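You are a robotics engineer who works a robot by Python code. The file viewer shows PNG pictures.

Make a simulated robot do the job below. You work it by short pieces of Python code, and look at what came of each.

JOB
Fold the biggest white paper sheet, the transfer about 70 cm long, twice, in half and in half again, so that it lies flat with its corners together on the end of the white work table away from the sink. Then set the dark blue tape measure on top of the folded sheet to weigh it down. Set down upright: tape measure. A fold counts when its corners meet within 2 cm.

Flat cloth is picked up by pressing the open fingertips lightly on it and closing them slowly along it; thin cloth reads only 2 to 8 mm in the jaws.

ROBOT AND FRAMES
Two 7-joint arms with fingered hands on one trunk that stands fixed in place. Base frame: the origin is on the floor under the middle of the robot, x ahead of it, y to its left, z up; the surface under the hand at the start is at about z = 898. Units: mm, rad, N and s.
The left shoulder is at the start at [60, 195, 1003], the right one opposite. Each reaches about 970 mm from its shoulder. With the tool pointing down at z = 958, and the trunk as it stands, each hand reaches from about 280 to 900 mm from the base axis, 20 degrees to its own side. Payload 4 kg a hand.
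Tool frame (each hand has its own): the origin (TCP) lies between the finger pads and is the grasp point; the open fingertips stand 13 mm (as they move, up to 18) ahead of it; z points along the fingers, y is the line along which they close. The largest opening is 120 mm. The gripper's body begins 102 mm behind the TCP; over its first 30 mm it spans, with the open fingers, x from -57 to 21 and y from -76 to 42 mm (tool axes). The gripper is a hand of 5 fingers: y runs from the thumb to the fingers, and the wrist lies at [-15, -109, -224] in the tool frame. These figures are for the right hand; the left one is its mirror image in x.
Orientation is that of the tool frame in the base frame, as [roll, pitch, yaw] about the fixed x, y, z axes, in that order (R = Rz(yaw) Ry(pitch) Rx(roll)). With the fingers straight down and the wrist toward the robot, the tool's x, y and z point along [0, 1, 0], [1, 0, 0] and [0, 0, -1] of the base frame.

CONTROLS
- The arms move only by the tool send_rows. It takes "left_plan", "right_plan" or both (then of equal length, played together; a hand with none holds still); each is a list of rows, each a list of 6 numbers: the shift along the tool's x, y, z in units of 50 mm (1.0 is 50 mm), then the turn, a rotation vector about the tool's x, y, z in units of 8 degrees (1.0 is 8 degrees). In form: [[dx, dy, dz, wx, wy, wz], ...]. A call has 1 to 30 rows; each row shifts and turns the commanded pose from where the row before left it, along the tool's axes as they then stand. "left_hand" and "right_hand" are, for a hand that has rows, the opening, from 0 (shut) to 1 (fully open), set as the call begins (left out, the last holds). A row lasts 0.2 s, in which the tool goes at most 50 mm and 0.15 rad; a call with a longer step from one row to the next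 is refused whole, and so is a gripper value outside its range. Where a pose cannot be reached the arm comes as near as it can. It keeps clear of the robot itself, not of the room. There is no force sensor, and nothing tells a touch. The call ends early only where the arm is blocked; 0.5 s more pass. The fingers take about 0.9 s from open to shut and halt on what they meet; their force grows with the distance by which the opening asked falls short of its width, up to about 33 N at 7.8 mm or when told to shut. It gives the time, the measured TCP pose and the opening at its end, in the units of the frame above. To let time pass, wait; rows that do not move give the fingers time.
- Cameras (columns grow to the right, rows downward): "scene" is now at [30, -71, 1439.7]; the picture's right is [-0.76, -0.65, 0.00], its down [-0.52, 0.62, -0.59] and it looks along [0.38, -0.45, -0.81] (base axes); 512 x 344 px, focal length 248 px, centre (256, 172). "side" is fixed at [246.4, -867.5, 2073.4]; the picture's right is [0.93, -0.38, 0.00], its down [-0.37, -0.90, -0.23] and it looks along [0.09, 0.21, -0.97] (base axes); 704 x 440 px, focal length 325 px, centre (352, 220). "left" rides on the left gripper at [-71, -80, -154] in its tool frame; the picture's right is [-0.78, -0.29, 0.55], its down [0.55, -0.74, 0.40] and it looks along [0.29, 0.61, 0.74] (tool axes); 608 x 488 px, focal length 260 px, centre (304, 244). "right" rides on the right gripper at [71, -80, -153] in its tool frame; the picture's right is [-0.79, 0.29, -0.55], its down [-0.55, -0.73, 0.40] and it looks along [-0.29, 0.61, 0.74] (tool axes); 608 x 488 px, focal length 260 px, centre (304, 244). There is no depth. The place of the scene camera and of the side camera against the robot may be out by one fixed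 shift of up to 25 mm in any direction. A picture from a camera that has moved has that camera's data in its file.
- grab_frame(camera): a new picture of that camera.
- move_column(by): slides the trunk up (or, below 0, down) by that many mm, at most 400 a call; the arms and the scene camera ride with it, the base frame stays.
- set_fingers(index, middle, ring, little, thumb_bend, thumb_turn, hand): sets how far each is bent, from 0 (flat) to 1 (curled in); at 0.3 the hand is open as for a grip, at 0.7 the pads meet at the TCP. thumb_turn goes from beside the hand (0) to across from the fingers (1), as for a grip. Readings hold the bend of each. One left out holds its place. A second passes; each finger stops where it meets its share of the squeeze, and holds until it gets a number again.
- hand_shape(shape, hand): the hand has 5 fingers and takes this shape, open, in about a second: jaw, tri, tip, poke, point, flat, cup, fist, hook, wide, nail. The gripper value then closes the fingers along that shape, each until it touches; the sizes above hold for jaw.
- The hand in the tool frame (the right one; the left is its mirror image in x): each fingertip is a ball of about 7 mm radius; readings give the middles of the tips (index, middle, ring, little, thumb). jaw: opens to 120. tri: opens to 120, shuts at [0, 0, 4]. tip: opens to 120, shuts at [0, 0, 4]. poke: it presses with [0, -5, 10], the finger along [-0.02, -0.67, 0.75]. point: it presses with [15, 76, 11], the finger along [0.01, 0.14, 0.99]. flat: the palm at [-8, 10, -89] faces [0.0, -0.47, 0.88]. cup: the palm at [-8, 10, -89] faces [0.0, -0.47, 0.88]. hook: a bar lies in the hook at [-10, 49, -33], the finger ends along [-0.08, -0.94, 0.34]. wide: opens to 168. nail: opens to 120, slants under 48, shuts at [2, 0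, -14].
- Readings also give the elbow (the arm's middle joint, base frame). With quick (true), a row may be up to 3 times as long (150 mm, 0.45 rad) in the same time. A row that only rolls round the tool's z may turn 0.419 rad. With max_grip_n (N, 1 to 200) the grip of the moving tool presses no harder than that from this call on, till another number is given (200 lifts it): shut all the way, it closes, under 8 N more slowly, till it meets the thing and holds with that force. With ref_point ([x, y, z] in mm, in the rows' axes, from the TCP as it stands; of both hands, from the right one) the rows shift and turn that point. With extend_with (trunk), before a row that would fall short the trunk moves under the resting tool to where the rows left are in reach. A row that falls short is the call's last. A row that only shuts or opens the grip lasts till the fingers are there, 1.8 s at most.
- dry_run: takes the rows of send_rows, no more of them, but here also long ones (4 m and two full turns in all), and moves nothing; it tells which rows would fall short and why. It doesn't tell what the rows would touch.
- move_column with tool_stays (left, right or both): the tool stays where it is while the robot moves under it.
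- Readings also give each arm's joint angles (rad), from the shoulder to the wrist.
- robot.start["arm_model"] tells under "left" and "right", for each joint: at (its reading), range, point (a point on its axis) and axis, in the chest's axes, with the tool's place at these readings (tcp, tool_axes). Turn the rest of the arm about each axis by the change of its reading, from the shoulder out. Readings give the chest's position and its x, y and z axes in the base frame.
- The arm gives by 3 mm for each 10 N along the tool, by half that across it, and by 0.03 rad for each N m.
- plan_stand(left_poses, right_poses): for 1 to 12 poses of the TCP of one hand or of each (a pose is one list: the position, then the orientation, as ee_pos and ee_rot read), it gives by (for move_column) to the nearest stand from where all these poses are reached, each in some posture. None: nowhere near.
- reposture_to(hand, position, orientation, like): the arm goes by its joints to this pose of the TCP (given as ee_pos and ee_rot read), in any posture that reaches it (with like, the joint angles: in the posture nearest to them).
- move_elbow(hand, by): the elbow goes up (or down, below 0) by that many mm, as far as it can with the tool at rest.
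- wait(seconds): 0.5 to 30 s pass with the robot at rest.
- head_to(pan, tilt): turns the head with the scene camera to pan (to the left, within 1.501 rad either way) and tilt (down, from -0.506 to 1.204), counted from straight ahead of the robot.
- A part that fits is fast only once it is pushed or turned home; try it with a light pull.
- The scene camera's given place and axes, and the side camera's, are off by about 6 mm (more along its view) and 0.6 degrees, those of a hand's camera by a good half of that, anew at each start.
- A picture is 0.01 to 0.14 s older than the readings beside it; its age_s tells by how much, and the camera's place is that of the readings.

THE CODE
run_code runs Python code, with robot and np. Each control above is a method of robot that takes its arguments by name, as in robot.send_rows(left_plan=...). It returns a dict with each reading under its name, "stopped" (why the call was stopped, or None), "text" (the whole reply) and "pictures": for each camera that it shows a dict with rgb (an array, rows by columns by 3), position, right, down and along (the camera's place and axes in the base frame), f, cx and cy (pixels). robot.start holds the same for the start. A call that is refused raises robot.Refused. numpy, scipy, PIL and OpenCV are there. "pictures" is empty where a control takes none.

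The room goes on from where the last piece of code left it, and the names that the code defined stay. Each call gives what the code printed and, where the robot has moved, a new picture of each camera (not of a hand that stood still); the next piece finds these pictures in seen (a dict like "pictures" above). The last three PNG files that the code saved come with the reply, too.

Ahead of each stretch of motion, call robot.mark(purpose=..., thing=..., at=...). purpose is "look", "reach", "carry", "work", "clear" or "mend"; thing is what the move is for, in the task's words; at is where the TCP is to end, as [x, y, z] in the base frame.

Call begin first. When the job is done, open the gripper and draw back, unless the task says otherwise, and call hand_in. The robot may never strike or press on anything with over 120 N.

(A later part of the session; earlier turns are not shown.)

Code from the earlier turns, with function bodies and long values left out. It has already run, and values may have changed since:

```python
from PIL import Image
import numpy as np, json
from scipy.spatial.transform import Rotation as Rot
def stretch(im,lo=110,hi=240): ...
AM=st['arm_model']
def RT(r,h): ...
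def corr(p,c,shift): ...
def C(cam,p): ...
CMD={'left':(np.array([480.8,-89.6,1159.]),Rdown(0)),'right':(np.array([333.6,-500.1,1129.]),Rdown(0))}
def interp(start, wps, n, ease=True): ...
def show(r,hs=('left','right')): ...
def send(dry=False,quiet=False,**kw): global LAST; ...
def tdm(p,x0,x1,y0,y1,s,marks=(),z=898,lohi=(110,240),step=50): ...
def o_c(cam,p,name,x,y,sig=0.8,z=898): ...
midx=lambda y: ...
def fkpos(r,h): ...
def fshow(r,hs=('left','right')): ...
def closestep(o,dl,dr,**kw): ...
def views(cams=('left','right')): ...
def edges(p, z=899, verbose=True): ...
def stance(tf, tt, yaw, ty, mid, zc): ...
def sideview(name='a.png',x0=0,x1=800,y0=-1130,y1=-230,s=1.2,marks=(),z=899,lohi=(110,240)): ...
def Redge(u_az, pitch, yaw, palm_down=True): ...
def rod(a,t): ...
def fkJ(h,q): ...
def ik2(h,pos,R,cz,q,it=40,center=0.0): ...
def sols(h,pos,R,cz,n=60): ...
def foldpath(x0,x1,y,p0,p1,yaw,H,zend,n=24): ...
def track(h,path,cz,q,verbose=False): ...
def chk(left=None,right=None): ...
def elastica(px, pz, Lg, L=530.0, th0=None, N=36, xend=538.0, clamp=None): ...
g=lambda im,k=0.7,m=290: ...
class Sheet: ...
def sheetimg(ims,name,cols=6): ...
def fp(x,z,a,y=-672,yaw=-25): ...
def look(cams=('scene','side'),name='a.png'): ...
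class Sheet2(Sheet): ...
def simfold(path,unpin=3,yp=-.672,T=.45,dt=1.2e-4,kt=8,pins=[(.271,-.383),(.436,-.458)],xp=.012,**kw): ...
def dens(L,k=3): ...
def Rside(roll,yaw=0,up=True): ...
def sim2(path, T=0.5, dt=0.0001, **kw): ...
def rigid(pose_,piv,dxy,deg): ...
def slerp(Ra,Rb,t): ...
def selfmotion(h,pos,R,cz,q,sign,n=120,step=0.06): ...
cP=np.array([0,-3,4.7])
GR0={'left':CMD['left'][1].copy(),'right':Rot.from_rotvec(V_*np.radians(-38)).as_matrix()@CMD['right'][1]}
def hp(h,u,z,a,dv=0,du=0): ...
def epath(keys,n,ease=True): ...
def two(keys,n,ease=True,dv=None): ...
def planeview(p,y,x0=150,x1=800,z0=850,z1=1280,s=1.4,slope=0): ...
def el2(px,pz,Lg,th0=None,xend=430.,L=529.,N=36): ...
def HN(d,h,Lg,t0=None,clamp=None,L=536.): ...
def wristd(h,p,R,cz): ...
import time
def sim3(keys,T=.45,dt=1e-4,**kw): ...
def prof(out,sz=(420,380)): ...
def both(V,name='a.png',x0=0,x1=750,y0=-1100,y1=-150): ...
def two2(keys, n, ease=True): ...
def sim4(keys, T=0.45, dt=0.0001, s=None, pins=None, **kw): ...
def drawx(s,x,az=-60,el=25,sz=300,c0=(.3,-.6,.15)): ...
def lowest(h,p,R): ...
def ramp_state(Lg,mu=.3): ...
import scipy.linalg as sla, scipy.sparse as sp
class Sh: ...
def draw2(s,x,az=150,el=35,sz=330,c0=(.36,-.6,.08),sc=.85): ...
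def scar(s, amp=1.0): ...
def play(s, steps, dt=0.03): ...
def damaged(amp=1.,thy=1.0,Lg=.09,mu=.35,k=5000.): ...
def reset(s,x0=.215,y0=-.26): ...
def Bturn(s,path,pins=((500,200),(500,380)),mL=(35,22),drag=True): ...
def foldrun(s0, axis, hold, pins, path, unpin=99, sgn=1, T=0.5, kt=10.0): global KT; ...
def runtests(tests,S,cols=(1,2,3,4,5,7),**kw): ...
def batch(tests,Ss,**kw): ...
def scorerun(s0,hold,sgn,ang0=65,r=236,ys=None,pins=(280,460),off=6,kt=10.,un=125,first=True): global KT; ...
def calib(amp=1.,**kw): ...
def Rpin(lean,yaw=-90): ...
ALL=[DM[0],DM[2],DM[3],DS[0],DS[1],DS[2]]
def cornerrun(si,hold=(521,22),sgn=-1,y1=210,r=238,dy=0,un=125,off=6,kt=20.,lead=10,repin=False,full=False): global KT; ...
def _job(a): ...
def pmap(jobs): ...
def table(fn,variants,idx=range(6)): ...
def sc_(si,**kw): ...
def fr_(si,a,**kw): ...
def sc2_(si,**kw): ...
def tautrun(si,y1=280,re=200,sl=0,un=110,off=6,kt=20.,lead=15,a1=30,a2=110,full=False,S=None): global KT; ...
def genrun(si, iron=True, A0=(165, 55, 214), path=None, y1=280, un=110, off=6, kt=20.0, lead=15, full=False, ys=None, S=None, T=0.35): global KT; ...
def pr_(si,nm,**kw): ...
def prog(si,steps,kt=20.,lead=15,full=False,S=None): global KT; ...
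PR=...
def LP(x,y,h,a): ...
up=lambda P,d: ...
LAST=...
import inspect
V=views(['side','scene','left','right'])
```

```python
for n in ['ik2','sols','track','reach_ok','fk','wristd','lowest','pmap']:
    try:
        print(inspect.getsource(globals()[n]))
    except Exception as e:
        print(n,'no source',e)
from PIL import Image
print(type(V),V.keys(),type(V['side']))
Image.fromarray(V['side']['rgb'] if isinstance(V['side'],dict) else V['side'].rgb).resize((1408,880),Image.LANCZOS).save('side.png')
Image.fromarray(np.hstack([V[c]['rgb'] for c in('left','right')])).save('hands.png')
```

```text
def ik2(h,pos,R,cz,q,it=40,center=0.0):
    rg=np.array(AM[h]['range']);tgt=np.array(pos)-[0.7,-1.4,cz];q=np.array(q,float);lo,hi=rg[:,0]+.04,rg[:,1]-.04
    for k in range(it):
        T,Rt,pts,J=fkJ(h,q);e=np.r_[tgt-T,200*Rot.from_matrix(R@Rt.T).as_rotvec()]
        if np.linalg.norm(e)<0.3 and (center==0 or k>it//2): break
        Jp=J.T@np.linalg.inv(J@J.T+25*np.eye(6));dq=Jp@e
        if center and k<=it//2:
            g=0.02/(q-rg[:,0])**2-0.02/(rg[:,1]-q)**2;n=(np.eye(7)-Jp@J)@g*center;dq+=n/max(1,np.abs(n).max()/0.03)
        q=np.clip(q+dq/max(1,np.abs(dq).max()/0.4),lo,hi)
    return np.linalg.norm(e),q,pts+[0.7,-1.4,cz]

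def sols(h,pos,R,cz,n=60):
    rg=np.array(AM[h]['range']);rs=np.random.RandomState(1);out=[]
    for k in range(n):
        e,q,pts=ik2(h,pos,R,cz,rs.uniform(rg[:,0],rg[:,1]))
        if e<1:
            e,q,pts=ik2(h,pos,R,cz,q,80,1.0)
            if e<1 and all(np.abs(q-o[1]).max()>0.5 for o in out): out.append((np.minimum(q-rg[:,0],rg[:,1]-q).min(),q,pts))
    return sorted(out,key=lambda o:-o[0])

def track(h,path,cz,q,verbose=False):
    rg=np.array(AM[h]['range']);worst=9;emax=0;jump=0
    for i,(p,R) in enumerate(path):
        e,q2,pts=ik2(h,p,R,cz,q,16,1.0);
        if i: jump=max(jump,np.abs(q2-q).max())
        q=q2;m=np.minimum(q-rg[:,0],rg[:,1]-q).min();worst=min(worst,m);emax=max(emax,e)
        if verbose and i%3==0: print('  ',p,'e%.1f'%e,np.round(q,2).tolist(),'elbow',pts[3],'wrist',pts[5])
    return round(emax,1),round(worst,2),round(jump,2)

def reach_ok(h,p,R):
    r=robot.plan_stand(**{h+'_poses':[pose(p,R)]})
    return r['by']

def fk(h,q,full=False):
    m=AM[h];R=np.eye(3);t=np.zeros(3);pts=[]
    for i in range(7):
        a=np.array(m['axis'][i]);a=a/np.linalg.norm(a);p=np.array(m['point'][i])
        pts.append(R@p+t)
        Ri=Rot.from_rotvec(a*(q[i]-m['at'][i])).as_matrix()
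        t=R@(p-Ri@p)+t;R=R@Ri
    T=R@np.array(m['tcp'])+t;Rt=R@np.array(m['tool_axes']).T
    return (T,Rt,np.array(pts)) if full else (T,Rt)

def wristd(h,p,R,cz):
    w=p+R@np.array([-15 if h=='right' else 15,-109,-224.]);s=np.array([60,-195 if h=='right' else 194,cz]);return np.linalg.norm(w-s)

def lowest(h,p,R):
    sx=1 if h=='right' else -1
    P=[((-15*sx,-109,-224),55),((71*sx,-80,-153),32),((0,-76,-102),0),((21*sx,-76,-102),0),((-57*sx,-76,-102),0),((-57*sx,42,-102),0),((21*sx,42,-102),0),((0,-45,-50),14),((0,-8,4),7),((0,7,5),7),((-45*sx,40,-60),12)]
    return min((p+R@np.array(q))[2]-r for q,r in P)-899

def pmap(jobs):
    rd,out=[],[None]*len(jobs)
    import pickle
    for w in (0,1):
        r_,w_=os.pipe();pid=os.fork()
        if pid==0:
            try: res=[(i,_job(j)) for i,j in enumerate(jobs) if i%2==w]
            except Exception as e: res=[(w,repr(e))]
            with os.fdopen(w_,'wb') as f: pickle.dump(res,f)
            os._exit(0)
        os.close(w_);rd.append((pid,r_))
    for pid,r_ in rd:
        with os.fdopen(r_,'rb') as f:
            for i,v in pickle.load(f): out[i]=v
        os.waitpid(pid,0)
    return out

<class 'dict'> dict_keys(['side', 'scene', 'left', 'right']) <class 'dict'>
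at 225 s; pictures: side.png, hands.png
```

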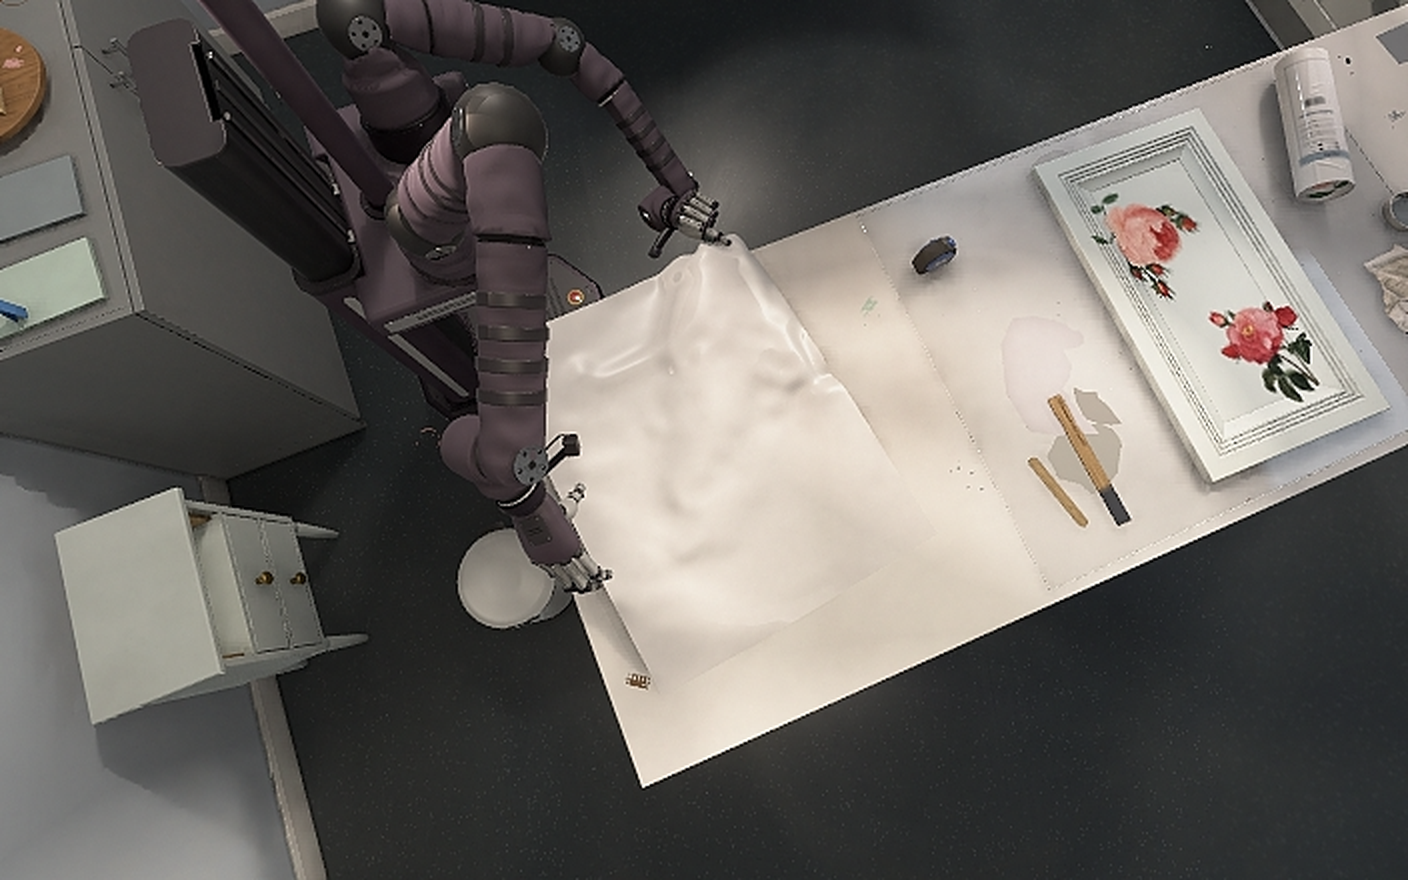

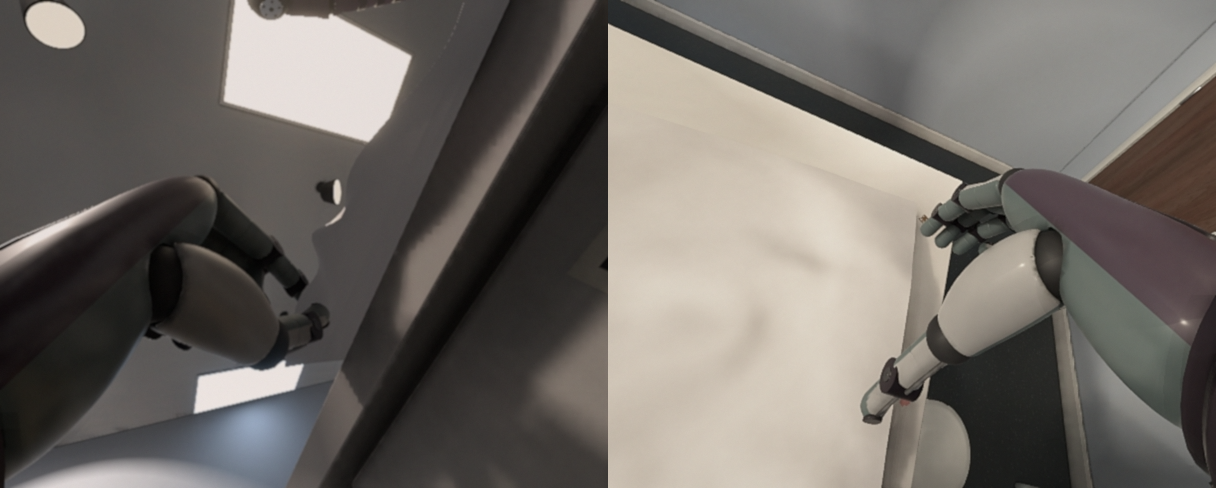

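```python
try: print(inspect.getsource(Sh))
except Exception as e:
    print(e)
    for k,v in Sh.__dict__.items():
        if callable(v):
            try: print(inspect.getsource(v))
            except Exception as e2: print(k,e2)
print([(s.__dict__.get('thy'),s.__dict__.get('mu')) for s in ALL])
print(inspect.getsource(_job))
print(np.round(RT(LAST,'left')[1],2),cP,GR0['left'].round(2))
print(np.round(AM['left']['range'],2),np.round(AM['right']['range'],2))
```

```text
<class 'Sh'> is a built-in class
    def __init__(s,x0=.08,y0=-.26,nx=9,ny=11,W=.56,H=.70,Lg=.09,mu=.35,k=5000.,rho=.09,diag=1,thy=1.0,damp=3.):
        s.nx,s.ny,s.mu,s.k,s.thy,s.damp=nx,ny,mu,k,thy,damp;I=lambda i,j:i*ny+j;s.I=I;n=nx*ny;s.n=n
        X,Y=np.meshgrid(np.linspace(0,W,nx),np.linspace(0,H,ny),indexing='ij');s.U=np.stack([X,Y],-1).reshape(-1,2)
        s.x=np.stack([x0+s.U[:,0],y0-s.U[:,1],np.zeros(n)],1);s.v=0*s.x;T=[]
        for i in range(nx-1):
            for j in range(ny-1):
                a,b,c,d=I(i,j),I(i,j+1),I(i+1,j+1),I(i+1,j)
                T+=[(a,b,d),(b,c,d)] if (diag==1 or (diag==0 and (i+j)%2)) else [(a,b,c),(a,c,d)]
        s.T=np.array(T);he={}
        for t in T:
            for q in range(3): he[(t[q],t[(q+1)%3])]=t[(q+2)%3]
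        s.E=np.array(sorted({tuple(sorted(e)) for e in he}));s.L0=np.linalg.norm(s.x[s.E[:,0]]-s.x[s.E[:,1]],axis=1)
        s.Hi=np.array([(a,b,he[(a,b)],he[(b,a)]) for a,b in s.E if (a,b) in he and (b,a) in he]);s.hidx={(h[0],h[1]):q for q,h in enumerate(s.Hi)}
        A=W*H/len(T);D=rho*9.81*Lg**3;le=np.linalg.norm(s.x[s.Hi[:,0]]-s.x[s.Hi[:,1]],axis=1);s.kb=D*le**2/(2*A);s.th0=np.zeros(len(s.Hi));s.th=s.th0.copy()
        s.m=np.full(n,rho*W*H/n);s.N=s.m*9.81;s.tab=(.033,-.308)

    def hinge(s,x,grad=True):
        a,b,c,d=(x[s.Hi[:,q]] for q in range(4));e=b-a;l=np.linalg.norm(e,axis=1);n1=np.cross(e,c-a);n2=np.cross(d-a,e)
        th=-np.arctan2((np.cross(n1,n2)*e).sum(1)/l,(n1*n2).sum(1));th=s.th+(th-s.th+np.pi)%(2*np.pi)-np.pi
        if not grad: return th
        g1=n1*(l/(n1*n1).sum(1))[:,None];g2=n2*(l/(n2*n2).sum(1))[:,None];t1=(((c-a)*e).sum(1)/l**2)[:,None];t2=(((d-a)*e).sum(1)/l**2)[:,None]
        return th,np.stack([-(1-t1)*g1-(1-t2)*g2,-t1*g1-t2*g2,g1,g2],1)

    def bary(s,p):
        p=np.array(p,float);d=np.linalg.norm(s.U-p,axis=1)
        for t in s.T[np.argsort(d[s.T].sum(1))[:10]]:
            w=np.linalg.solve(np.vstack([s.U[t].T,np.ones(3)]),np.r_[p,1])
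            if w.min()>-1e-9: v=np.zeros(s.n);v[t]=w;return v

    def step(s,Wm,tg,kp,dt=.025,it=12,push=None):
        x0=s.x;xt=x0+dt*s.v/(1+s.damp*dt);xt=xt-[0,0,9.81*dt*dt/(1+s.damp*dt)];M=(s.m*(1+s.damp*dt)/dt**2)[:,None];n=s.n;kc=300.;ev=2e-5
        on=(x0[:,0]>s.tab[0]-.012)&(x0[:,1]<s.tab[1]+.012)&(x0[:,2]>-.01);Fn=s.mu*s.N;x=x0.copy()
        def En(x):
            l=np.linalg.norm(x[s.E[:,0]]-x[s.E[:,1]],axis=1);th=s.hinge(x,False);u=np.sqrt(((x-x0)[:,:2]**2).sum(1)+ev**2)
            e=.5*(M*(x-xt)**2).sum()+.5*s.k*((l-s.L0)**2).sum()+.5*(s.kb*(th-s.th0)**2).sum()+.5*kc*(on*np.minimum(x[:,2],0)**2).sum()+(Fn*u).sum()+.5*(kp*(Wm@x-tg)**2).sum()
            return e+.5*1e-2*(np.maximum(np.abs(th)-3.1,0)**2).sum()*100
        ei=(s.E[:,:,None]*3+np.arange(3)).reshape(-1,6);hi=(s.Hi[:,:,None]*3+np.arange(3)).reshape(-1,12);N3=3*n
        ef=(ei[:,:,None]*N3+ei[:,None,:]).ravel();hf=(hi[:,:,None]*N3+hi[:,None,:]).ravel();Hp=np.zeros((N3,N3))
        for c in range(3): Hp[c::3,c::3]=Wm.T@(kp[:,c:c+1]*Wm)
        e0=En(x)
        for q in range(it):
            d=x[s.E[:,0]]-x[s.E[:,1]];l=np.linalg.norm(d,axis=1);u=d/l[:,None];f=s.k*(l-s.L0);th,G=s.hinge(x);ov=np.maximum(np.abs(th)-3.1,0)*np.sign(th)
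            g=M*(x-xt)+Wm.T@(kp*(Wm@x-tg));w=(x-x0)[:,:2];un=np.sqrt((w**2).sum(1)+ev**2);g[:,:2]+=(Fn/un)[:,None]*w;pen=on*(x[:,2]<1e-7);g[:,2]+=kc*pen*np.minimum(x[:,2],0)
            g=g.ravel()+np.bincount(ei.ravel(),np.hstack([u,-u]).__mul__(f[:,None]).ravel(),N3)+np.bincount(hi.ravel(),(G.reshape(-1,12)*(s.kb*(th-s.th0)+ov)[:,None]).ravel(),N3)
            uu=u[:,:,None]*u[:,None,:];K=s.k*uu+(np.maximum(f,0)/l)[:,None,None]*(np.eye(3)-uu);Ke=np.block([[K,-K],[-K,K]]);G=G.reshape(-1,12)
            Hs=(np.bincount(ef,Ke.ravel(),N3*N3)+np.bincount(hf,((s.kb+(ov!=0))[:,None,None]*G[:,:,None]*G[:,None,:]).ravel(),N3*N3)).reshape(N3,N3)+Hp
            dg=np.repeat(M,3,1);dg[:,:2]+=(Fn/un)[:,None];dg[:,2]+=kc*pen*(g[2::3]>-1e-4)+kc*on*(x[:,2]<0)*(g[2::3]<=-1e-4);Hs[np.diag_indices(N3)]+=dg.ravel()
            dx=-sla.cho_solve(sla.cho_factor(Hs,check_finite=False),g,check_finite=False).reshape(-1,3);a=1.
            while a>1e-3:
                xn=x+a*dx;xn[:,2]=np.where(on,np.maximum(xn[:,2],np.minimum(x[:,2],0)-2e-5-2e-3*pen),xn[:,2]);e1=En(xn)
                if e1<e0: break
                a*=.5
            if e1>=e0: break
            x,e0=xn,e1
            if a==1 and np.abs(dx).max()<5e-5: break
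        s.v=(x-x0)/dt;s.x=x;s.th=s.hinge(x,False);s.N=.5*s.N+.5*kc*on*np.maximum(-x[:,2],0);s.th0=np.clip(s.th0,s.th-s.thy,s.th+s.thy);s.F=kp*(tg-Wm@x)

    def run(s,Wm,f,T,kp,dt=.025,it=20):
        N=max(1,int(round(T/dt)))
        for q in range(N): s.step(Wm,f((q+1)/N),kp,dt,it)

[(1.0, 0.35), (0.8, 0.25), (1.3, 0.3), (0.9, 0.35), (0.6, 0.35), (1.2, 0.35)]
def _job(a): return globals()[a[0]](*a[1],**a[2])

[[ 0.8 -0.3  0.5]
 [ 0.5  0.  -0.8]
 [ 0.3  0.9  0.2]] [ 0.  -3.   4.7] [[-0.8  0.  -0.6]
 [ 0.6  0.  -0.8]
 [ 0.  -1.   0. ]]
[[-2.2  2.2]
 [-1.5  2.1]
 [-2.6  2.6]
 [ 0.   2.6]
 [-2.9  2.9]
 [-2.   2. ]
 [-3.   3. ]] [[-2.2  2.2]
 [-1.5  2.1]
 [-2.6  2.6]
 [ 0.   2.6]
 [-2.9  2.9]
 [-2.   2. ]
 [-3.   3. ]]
at 225 s; pictures: none, as the robot has not moved
```

```python
a=tdm(C('right',V['right']),-50,400,-1130,-550,1.5,z=899,step=50,lohi=(60,240))
b=tdm(C('scene',V['scene']),-50,400,-1130,-550,1.5,z=899,step=50,lohi=(60,240))
c=tdm(C('side',V['side']),-50,400,-1130,-550,1.5,z=899,step=50,lohi=(60,240))
Image.fromarray(np.hstack([a,b,c])).save('a.png')
for c_ in V: print(c_,C(c_,V[c_])['position'])
Image.fromarray(stretch(V['scene']['rgb'],30,240)).resize((1536,1032),Image.BICUBIC).save('scene.png')
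```

```text
side [ 240.8 -867.5 2062.5]
scene [  22.8  -67.6 1587.4]
left [ 423.  -190.9  804.7]
right [ 159.3 -647.6 1244.9]
at 225 s; pictures: scene.png
```

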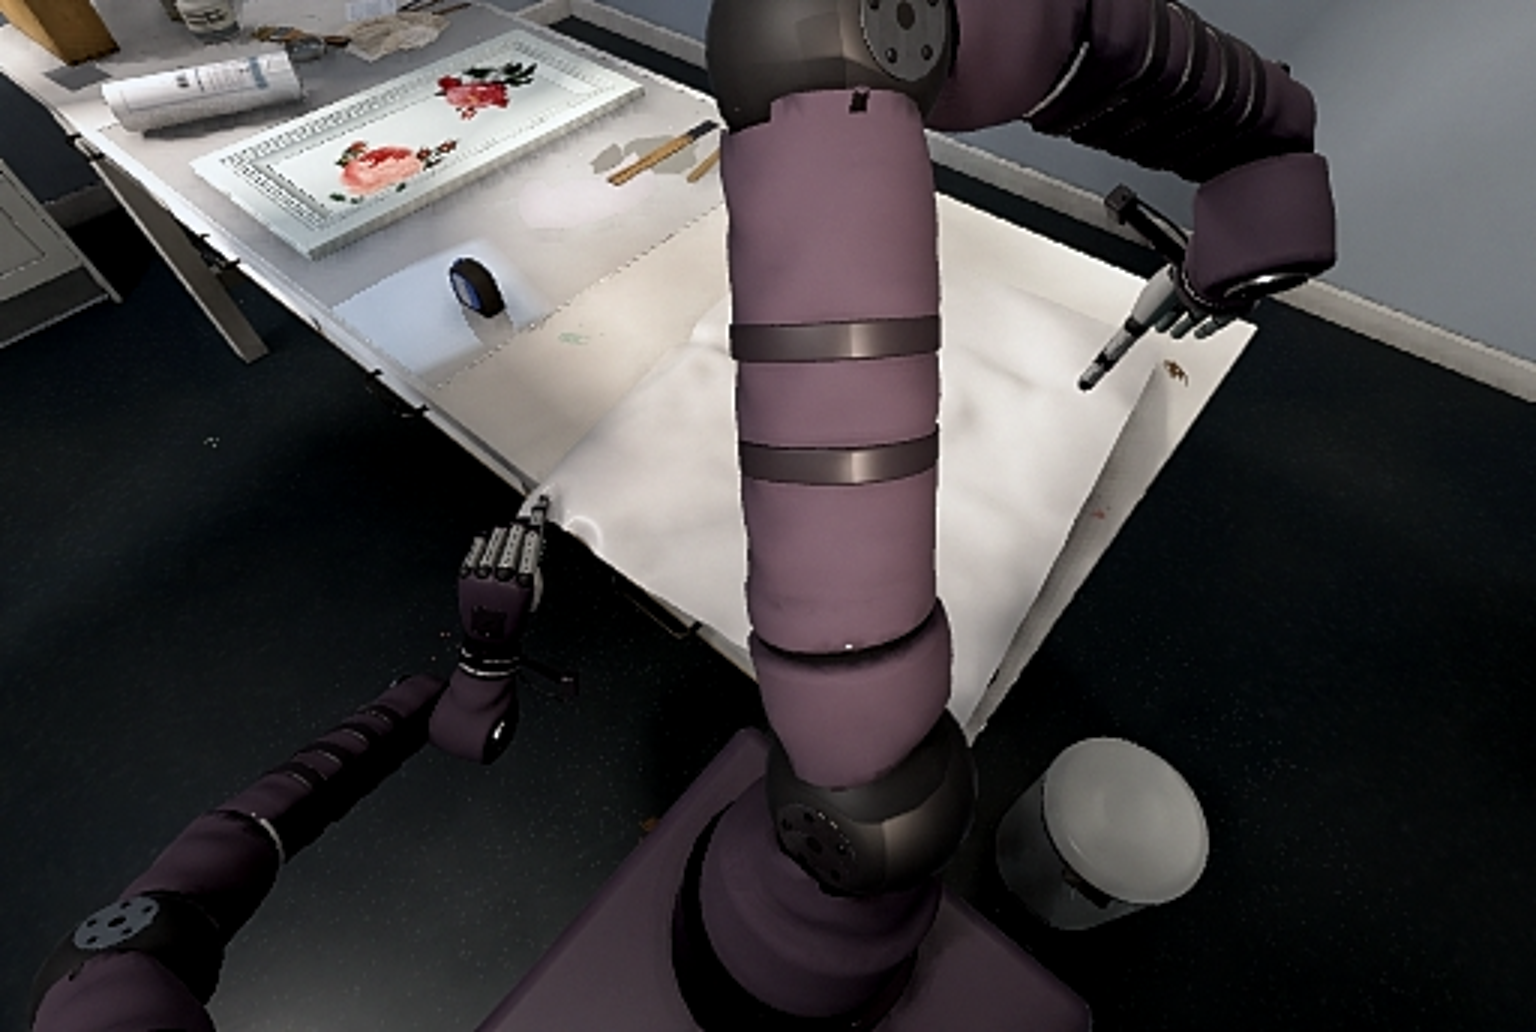

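View a.png

```text
The path a.png is not an absolute path, it should start with `/`. Maybe you meant /a.png?
```

```python
import os;print(os.getcwd())
Image.fromarray(np.hstack([a,b,c])).save('edge.png')
```

```text
/workdir/runs/start0
at 225 s; pictures: none, as the robot has not moved
```

```python
print(a.shape,b.shape,c.shape)
Image.fromarray(np.hstack([a,b,c])[::1,::1]).resize((1800,773)).save('e2.png')
```

```text
(870, 675, 3) (870, 675, 3) (870, 675, 3)
at 225 s; pictures: e2.png
```

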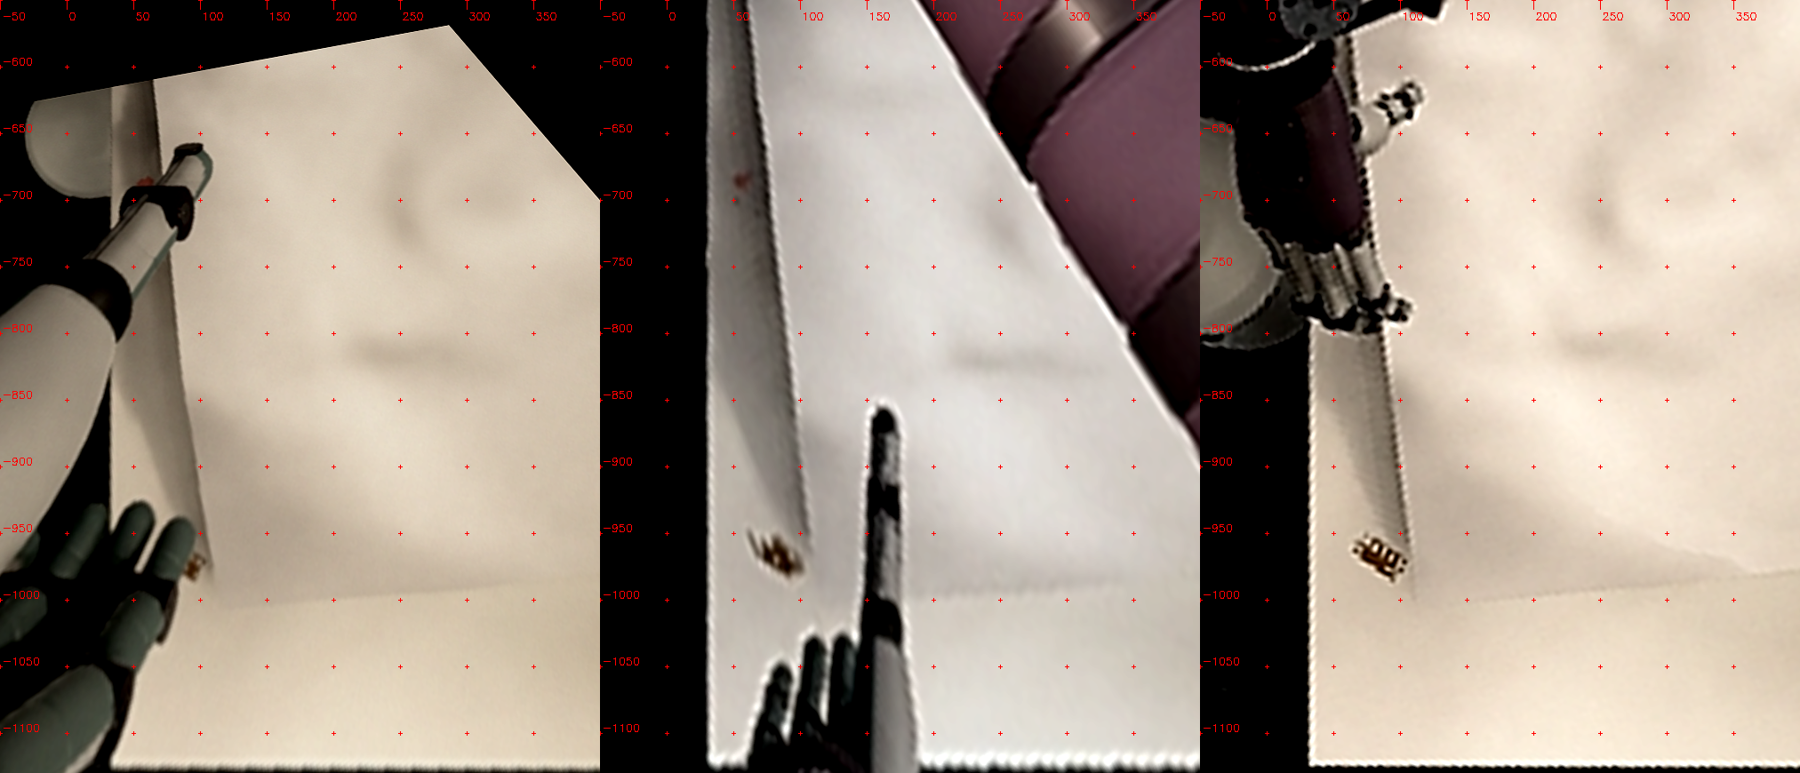

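```python
import time
def mid(i,axis,sgn,pins,r,unpin_deg=100,end=165,lead=10,ymat=None,full=False,S=None,kt=10.):
    hold=[(25,ymat or 350)] if axis=='y' else [(ymat or 280,675 if sgn<0 else 25)]
    r0=250 if axis=='y' else 320
    angs=[a for a in (20,45,72,100,125,150,165) if a<=end]
    path=[]
    for a in angs:
        rr=r0+5-r*min(1,a/70.) if a<150 else r0+5-r*(180-a)/40
        path.append((rr*np.cos(np.radians(a)),rr*np.sin(np.radians(a)),min(a+lead,165)))
    un=sum(a<=unpin_deg for a in angs)
    o,t=foldrun(S or ALL[i],axis,hold,pins,path,un,sgn,T=.45,kt=kt)
    X=o[-1].reshape(9,11,3)*1e3;d=np.linalg.norm((X-(X[::-1] if axis=='y' else X[:,::-1]))[...,:2],axis=2)
    return (o,d.mean()) if full else int(d.mean())
t0=time.time()
table('mid',[dict(axis='y',sgn=1,pins=[(295,320)],r=15),dict(axis='x',sgn=-1,pins=[(280,335)],r=15)])
```

```text
{'axis': 'y', 'sgn': 1, 'pins': [(295, 320)], 'r': 15} [86, 32, 24, 173, 45, 3]
{'axis': 'x', 'sgn': -1, 'pins': [(280, 335)], 'r': 15} [101, 31, 202, 266, 195, 124]
44
at 225 s; pictures: none, as the robot has not moved
```

```python
res=pmap([('mid',(0,),dict(axis='y',sgn=1,pins=[(295,320)],r=15,full=True)),('mid',(3,),dict(axis='y',sgn=1,pins=[(295,320)],r=15,full=True)),('mid',(0,),dict(axis='x',sgn=-1,pins=[(280,335)],r=15,full=True)),('mid',(2,),dict(axis='x',sgn=-1,pins=[(280,335)],r=15,full=True))])
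rows=[np.hstack([draw2(ALL[0],x,az=(70 if q<2 else 160),sz=260,c0=(.5,-.6,.08)) for x in o]) for q,(o,d) in enumerate(res)]
Image.fromarray(np.vstack(rows)).save('s1.png')
```

```text
at 225 s; pictures: s1.png
```

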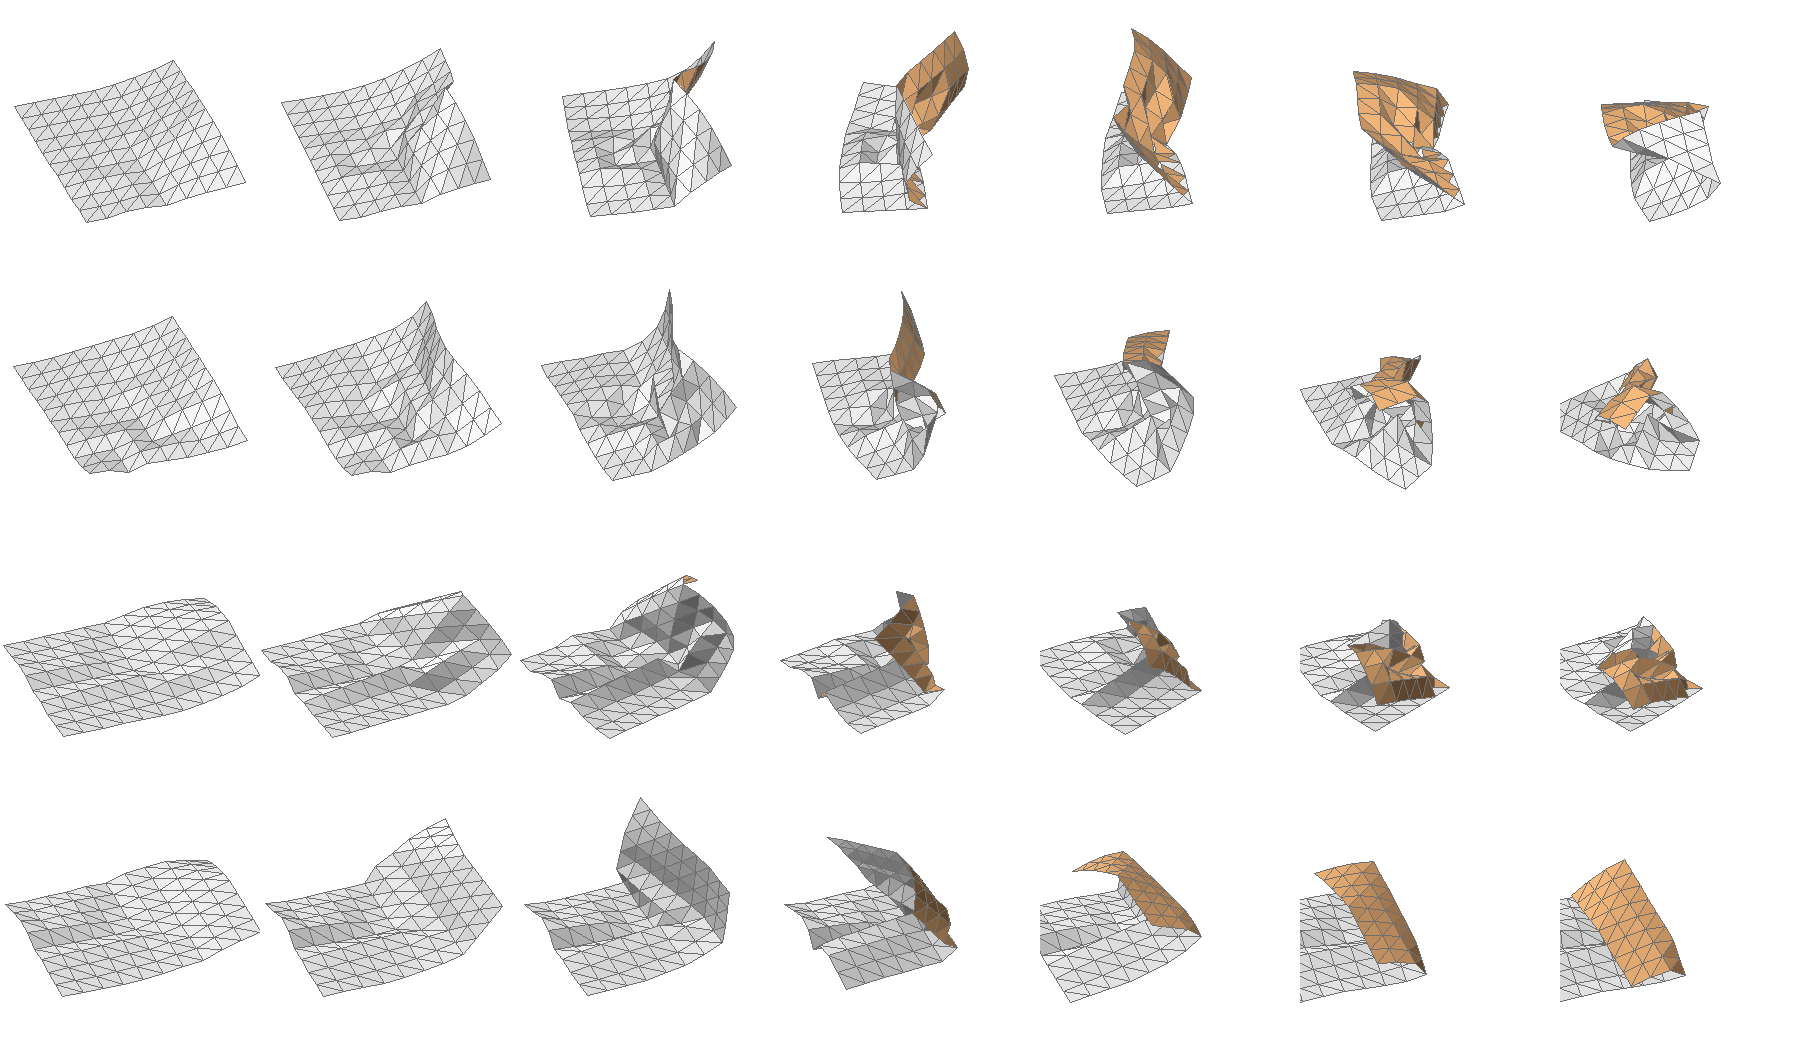

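```python
def step2(s,Wm,tg,kp,dt=.025,it=12,push=None):
    x0=s.x;xt=x0+dt*s.v/(1+s.damp*dt);xt=xt-[0,0,9.81*dt*dt/(1+s.damp*dt)];M=(s.m*(1+s.damp*dt)/dt**2)[:,None];n=s.n;kc=300.;ev=2e-5;xe=s.tab[0];N3=3*n
    on=(x0[:,0]>xe-.001)&(x0[:,2]>-.004);Fn=s.mu*s.N;x=x0.copy()
    # lagged one-sided contacts: table's end edge against mesh edges, end face against nodes, layer against layer
    G_=[];c_=[]
    a,b=x0[s.E[:,0]][:,[0,2]],x0[s.E[:,1]][:,[0,2]];e=b-a;l=np.linalg.norm(e,axis=1)+1e-9;t=((np.array([xe,0])-a)*e).sum(1)/l**2
    nr=np.stack([-e[:,1],e[:,0]],1)/l[:,None];nr*=np.sign(nr@[-1,1.]+1e-12)[:,None];d=((a-[xe,0])*nr).sum(1)
    for q in np.where((l>.03)&(t>-.03)&(t<1.03)&(np.abs(d)<.02)&(nr[:,0]<.05)&(nr[:,1]>-.05))[0]:
        g=np.zeros((n,3));tt=np.clip(t[q],0,1);g[s.E[q,0],[0,2]]=(1-tt)*nr[q];g[s.E[q,1],[0,2]]=tt*nr[q];G_.append(g.ravel());c_.append(nr[q,0]*xe)
    for q in np.where(~on&(x0[:,2]<-.001)&(x0[:,0]>xe-.03))[0]:
        g=np.zeros((n,3));g[q,0]=-1;G_.append(g.ravel());c_.append(-xe-(0 if x0[q,2]>-.03 else .03))
    if getattr(s,'pairs',None) is not None:
        fn=np.cross(x0[s.T[:,1]]-x0[s.T[:,0]],x0[s.T[:,2]]-x0[s.T[:,0]]);fn/=np.linalg.norm(fn,axis=1)[:,None];cen=x0[s.T].mean(1)
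        for A_,TB in s.pairs:
            for i in A_:
                dd=np.linalg.norm(cen[TB]-x0[i],axis=1)
                for k in TB[np.argsort(dd)[:3]]:
                    t3=s.T[k];h=(x0[i]-x0[t3[0]])@fn[k]*s.side
                    if not -.008<h<.025 or i in t3: continue
                    w=np.linalg.lstsq(np.vstack([x0[t3].T,np.ones(3)]),np.r_[x0[i]-s.side*h*fn[k],1],rcond=None)[0]
                    if w.min()>-.15:
                        g=np.zeros((n,3));g[i]+=s.side*fn[k];g[t3]-=w[:,None]*s.side*fn[k];G_.append(g.ravel());c_.append(.001);break
    G_=np.array(G_).reshape(-1,N3);c_=np.array(c_);k2=100.
    def En(x):
        l=np.linalg.norm(x[s.E[:,0]]-x[s.E[:,1]],axis=1);th=s.hinge(x,False);u=np.sqrt(((x-x0)[:,:2]**2).sum(1)+ev**2)
        e=.5*(M*(x-xt)**2).sum()+.5*s.k*((l-s.L0)**2).sum()+.5*(s.kb*(th-s.th0)**2).sum()+.5*kc*(on*np.minimum(x[:,2],0)**2).sum()+(Fn*u).sum()+.5*(kp*(Wm@x-tg)**2).sum()
        return e+.5*(np.maximum(np.abs(th)-3.1,0)**2).sum()+.5*k2*(np.minimum(G_@x.ravel()-c_,0)**2).sum()
    ei=(s.E[:,:,None]*3+np.arange(3)).reshape(-1,6);hi=(s.Hi[:,:,None]*3+np.arange(3)).reshape(-1,12)
    ef=(ei[:,:,None]*N3+ei[:,None,:]).ravel();hf=(hi[:,:,None]*N3+hi[:,None,:]).ravel();Hp=np.zeros((N3,N3))
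    for c in range(3): Hp[c::3,c::3]=Wm.T@(kp[:,c:c+1]*Wm)
    e0=En(x)
    for q in range(it):
        d=x[s.E[:,0]]-x[s.E[:,1]];l=np.linalg.norm(d,axis=1);u=d/l[:,None];f=s.k*(l-s.L0);th,G=s.hinge(x);ov=np.maximum(np.abs(th)-3.1,0)*np.sign(th)
        g=M*(x-xt)+Wm.T@(kp*(Wm@x-tg));w=(x-x0)[:,:2];un=np.sqrt((w**2).sum(1)+ev**2);g[:,:2]+=(Fn/un)[:,None]*w;pen=on*(x[:,2]<1e-7);g[:,2]+=kc*pen*np.minimum(x[:,2],0)
        g=g.ravel()+np.bincount(ei.ravel(),(np.hstack([u,-u])*f[:,None]).ravel(),N3)+np.bincount(hi.ravel(),(G.reshape(-1,12)*(s.kb*(th-s.th0)+ov)[:,None]).ravel(),N3)
        gp=G_@x.ravel()-c_;act=gp<0;g=g+k2*G_[act].T@gp[act]
        uu=u[:,:,None]*u[:,None,:];K=s.k*uu+(np.maximum(f,0)/l)[:,None,None]*(np.eye(3)-uu);Ke=np.block([[K,-K],[-K,K]]);G=G.reshape(-1,12)
        Hs=(np.bincount(ef,Ke.ravel(),N3*N3)+np.bincount(hf,((s.kb+(ov!=0))[:,None,None]*G[:,:,None]*G[:,None,:]).ravel(),N3*N3)).reshape(N3,N3)+Hp+k2*G_[act].T@G_[act]
        dg=np.repeat(M,3,1);dg[:,:2]+=(Fn/un)[:,None];dg[:,2]+=kc*pen*(g[2::3]>-1e-4)+kc*on*(x[:,2]<0)*(g[2::3]<=-1e-4);Hs[np.diag_indices(N3)]+=dg.ravel()
        dx=-sla.cho_solve(sla.cho_factor(Hs,check_finite=False),g,check_finite=False).reshape(-1,3);a=1.
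        while a>1e-3:
            xn=x+a*dx;xn[:,2]=np.where(on,np.maximum(xn[:,2],np.minimum(x[:,2],0)-2e-5-2e-3*pen),xn[:,2]);e1=En(xn)
            if e1<e0: break
            a*=.5
        if e1>=e0: break
        x,e0=xn,e1
        if a==1 and np.abs(dx).max()<5e-5: break
    s.v=(x-x0)/dt;s.x=x;s.th=s.hinge(x,False);s.N=.5*s.N+.5*kc*on*np.maximum(-x[:,2],0);s.th0=np.clip(s.th0,s.th-s.thy,s.th+s.thy);s.F=kp*(tg-Wm@x)
class Sh2(Sh):
    step=step2
def mk2(i,axis='y',x0=.05):
    s=reset(ALL[i] if isinstance(i,int) else i,x0=0,y0=0);s.__class__=Sh2;s.tab=(.033,9.)
    if axis=='x':   # far (D-C) half goes over the end
        s.x=Rot.from_euler('z',-90,degrees=True).apply(s.x)+[.7,0,0];m=.7-s.U[:,1];half=.35
    else: m=s.U[:,0];half=.28
    s.x+=[x0,-.26,0];s.mm=m;s.half=half;return s
def ridge(i,axis='y',off=0,grip=55,full=False,stop=99,comb=80):
    s=mk2(i,axis);hf=s.half*1e3;mat=(lambda d,q=0:(280+d,350+q)) if axis=='y' else (lambda d,q=0:(280+q,350-d))
    pos=lambda m:s.bary(np.array(m)/1e3)@s.x*1e3*[1,1,0]
    m1,m2=mat(grip),mat(grip+170);p1,p2=pos(m1),pos(m2);y=p1[1];sh=np.array([33+grip-off-p1[0],0,0]);outs=[]
    outs+=play(s,[(.2,{'pin1':(m1,),'pin2':(m2,)}),(1.6,{'pin1':(m1,p1+sh),'pin2':(m2,p2+sh)}),(.6,{'pin1':(m1,),'pin2':(m2,)})])[-1:]
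    if stop>1:
        cm=s.mm[s.T].mean(1);s.pairs=[(np.where(s.mm<s.half-.01)[0],np.where(cm>s.half)[0]),(np.where(s.mm>s.half+.01)[0],np.where(cm<s.half)[0])]
        t=s.T[0];s.side=-np.sign(np.cross(s.U[t[1]]*[1,-1]-s.U[t[0]]*[1,-1],s.U[t[2]]*[1,-1]-s.U[t[0]]*[1,-1]))
        def HH(x,z,a,op=1.):
            a=np.radians(a);zz=np.array([np.cos(a),0,-np.sin(a)]);yy=np.array([np.sin(a),0,np.cos(a)]);p=np.array([x,y,z]);H={}
            for nm,sg in(('f',1),('t',-1)):
                for q in(-8,8): H[nm+str(q)]=(mat(sg*grip,q),p+sg*op*yy+[0,-q,0])
            if op<2: H['r']=(mat(0),p-zz*grip)
            return H
        st=[(.5,{'f':(m1,),'t':(mat(-grip),(31,y,-grip+off))}),(.5,{'f':(m1,(33+20,y,1)),'t':(mat(-grip),(31,y,-20))}),(.4,{'f':(m1,(24,y,11)),'t':(mat(-grip),(22,y,9))}),(.1,HH(23,10,45)),
            (.8,HH(-90,50,50)),(.8,HH(-190,70,70)),(.6,HH(-120,comb,90)),(.7,HH(20,comb,100)),(.8,HH(160,comb,120)),(.9,HH(320,40,145)),(.8,{})]
        o=play(s,st[:stop]);outs+=[o[q] for q in (2,4,5,7,8,9,10) if q<len(o)]
    X=s.x.reshape(9,11,3)*1e3;d=np.linalg.norm((X-(X[::-1] if axis=='y' else X[:,::-1]))[...,:2],axis=2)
    return (outs,d.mean()) if full else int(d.mean())
t0=time.time()
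res=pmap([('ridge',(0,),dict(full=True)),('ridge',(3,),dict(full=True)),('ridge',(0,),dict(axis='x',full=True)),('ridge',(2,),dict(axis='x',full=True))])
print([r if isinstance(r,str) or r is None else r[1] for r in res],time.time()-t0)
rows=[np.hstack([draw2(ALL[0],x,az=115,el=25,sz=235,c0=(.1,-.6,-.03),sc=.9) for x in o]) for q,(o,d) in enumerate(res)]
Image.fromarray(np.vstack(rows)).save('s2.png')
```

```text
[np.float64(2.7686331508859072), np.float64(135.30739447642523), np.float64(211.71981020514417), np.float64(189.13565681653253)] 56.0408661365509
at 225 s; pictures: s2.png
```

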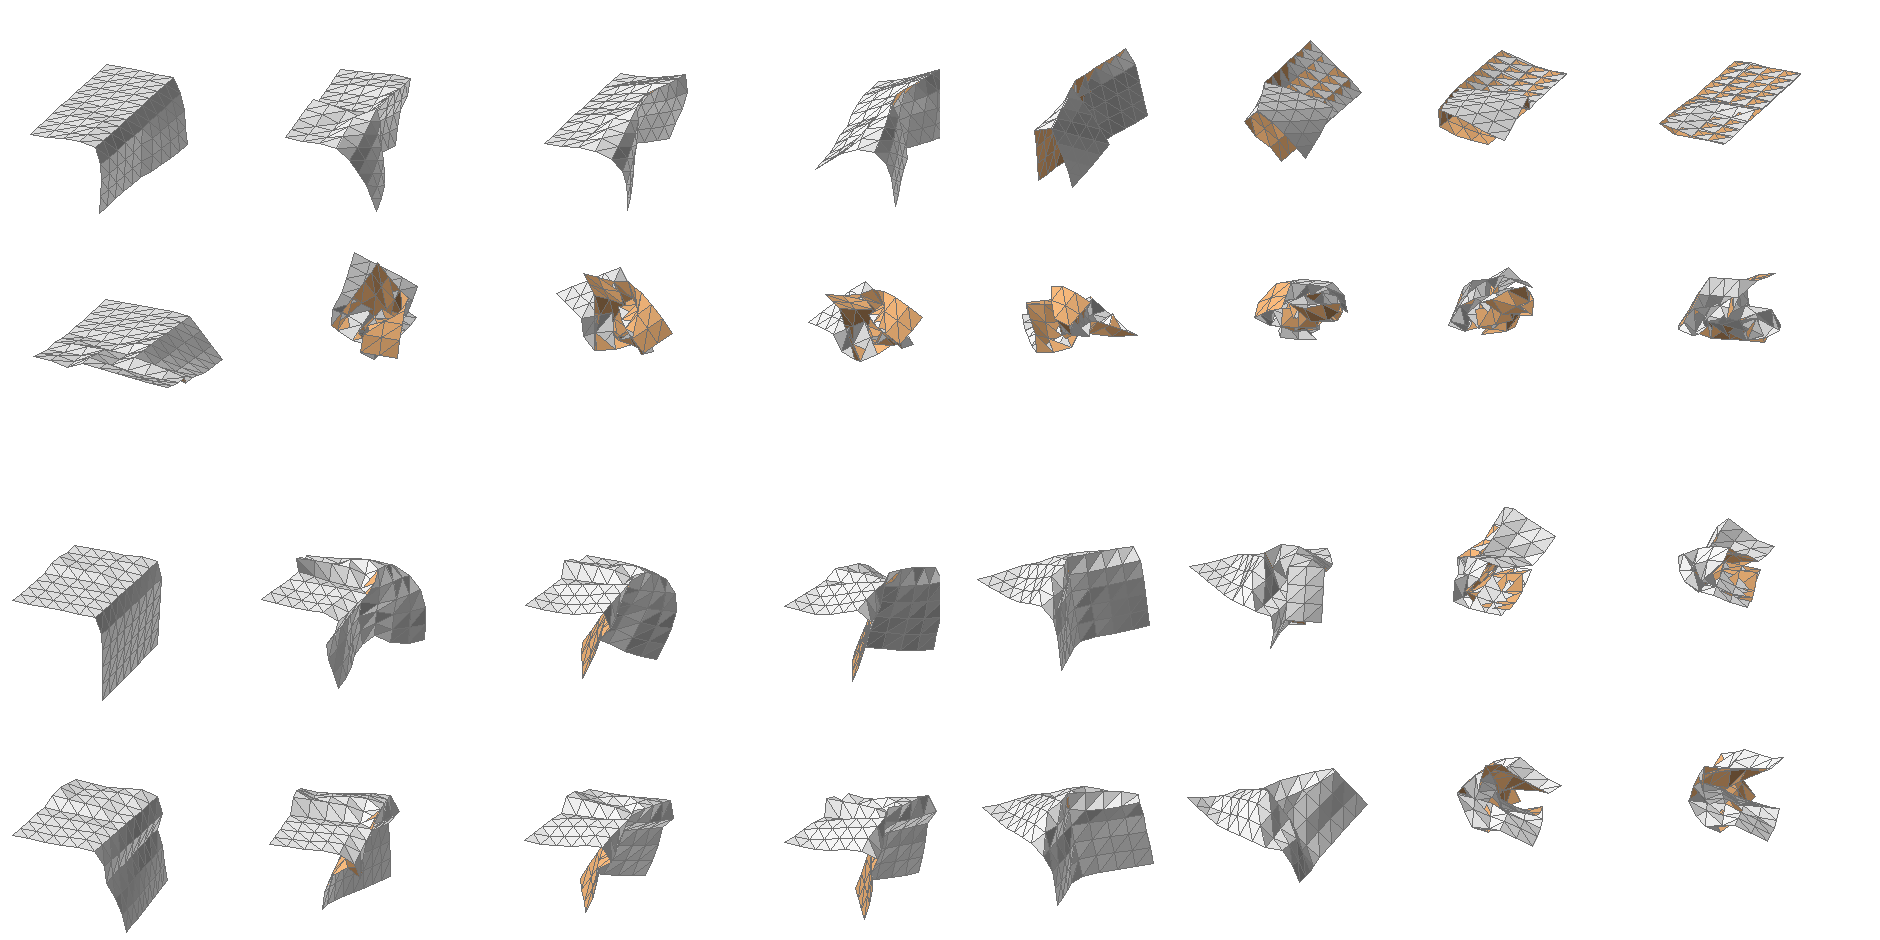

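```python
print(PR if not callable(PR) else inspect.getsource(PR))
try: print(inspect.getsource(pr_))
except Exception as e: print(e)
t0=time.time()
def mx(i,sgn=1,uh=280,up_=280,r=10,back=10,**kw):
    return mid(i,'x',sgn,[(up_-90,350+sgn*back),(up_+90,350+sgn*back)],r,ymat=uh,**kw)
table('mx',[dict(sgn=1,uh=280),dict(sgn=1,uh=350),dict(sgn=1,uh=420),dict(sgn=1,uh=350,up_=210)])
```

```text
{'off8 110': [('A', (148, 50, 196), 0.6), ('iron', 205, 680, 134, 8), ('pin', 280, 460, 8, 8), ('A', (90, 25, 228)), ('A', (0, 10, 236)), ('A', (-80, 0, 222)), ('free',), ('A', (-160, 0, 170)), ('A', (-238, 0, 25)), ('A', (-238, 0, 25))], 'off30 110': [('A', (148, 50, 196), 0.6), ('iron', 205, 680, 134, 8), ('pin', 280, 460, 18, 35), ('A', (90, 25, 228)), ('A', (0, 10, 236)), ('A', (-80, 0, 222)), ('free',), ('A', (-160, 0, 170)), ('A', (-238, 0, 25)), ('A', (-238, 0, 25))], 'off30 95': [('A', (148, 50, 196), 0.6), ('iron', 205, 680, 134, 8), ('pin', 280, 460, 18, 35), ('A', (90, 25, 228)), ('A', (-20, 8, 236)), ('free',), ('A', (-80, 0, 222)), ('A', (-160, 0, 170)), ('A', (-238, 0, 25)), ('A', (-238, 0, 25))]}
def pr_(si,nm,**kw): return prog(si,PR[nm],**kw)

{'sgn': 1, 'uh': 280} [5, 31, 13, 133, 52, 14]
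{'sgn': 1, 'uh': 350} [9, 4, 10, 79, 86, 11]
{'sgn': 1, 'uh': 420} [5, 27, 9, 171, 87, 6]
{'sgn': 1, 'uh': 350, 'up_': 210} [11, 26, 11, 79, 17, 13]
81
at 225 s; pictures: none, as the robot has not moved
```

```python
t0=time.time()
table('pr_',[dict(nm='off30 110')])
table('mx',[dict(sgn=1,uh=350,up_=140),dict(sgn=1,uh=280,up_=160),dict(sgn=1,uh=350,up_=210,r=0)])
print([(round(s.thy,2),s.mu,round((s.kb.min()*2*.56*.7/160/.07**2/.09/9.81)**(1/3),3),s.k,round(np.abs(s.th0).sum(),1)) for s in ALL])
```

```text
{'nm': 'off30 110'} [1, 35, 125, 3, 4, 1]
32
{'sgn': 1, 'uh': 350, 'up_': 140} [8, 27, 222, 76, 52, 11]
{'sgn': 1, 'uh': 280, 'up_': 160} [5, 42, 222, 161, 60, 14]
{'sgn': 1, 'uh': 350, 'up_': 210, 'r': 0} [3, 28, 8, 83, 78, 7]
95
[(1.0, 0.35, np.float64(0.09), 5000.0, np.float64(19.2)), (0.8, 0.25, np.float64(0.075), 5000.0, np.float64(18.8)), (1.3, 0.3, np.float64(0.11), 8000.0, np.float64(29.1)), (0.9, 0.35, np.float64(0.1), 25000.0, np.float64(43.3)), (0.6, 0.35, np.float64(0.1), 25000.0, np.float64(49.9)), (1.2, 0.35, np.float64(0.085), 15000.0, np.float64(16.7))]
at 225 s; pictures: none, as the robot has not moved
```

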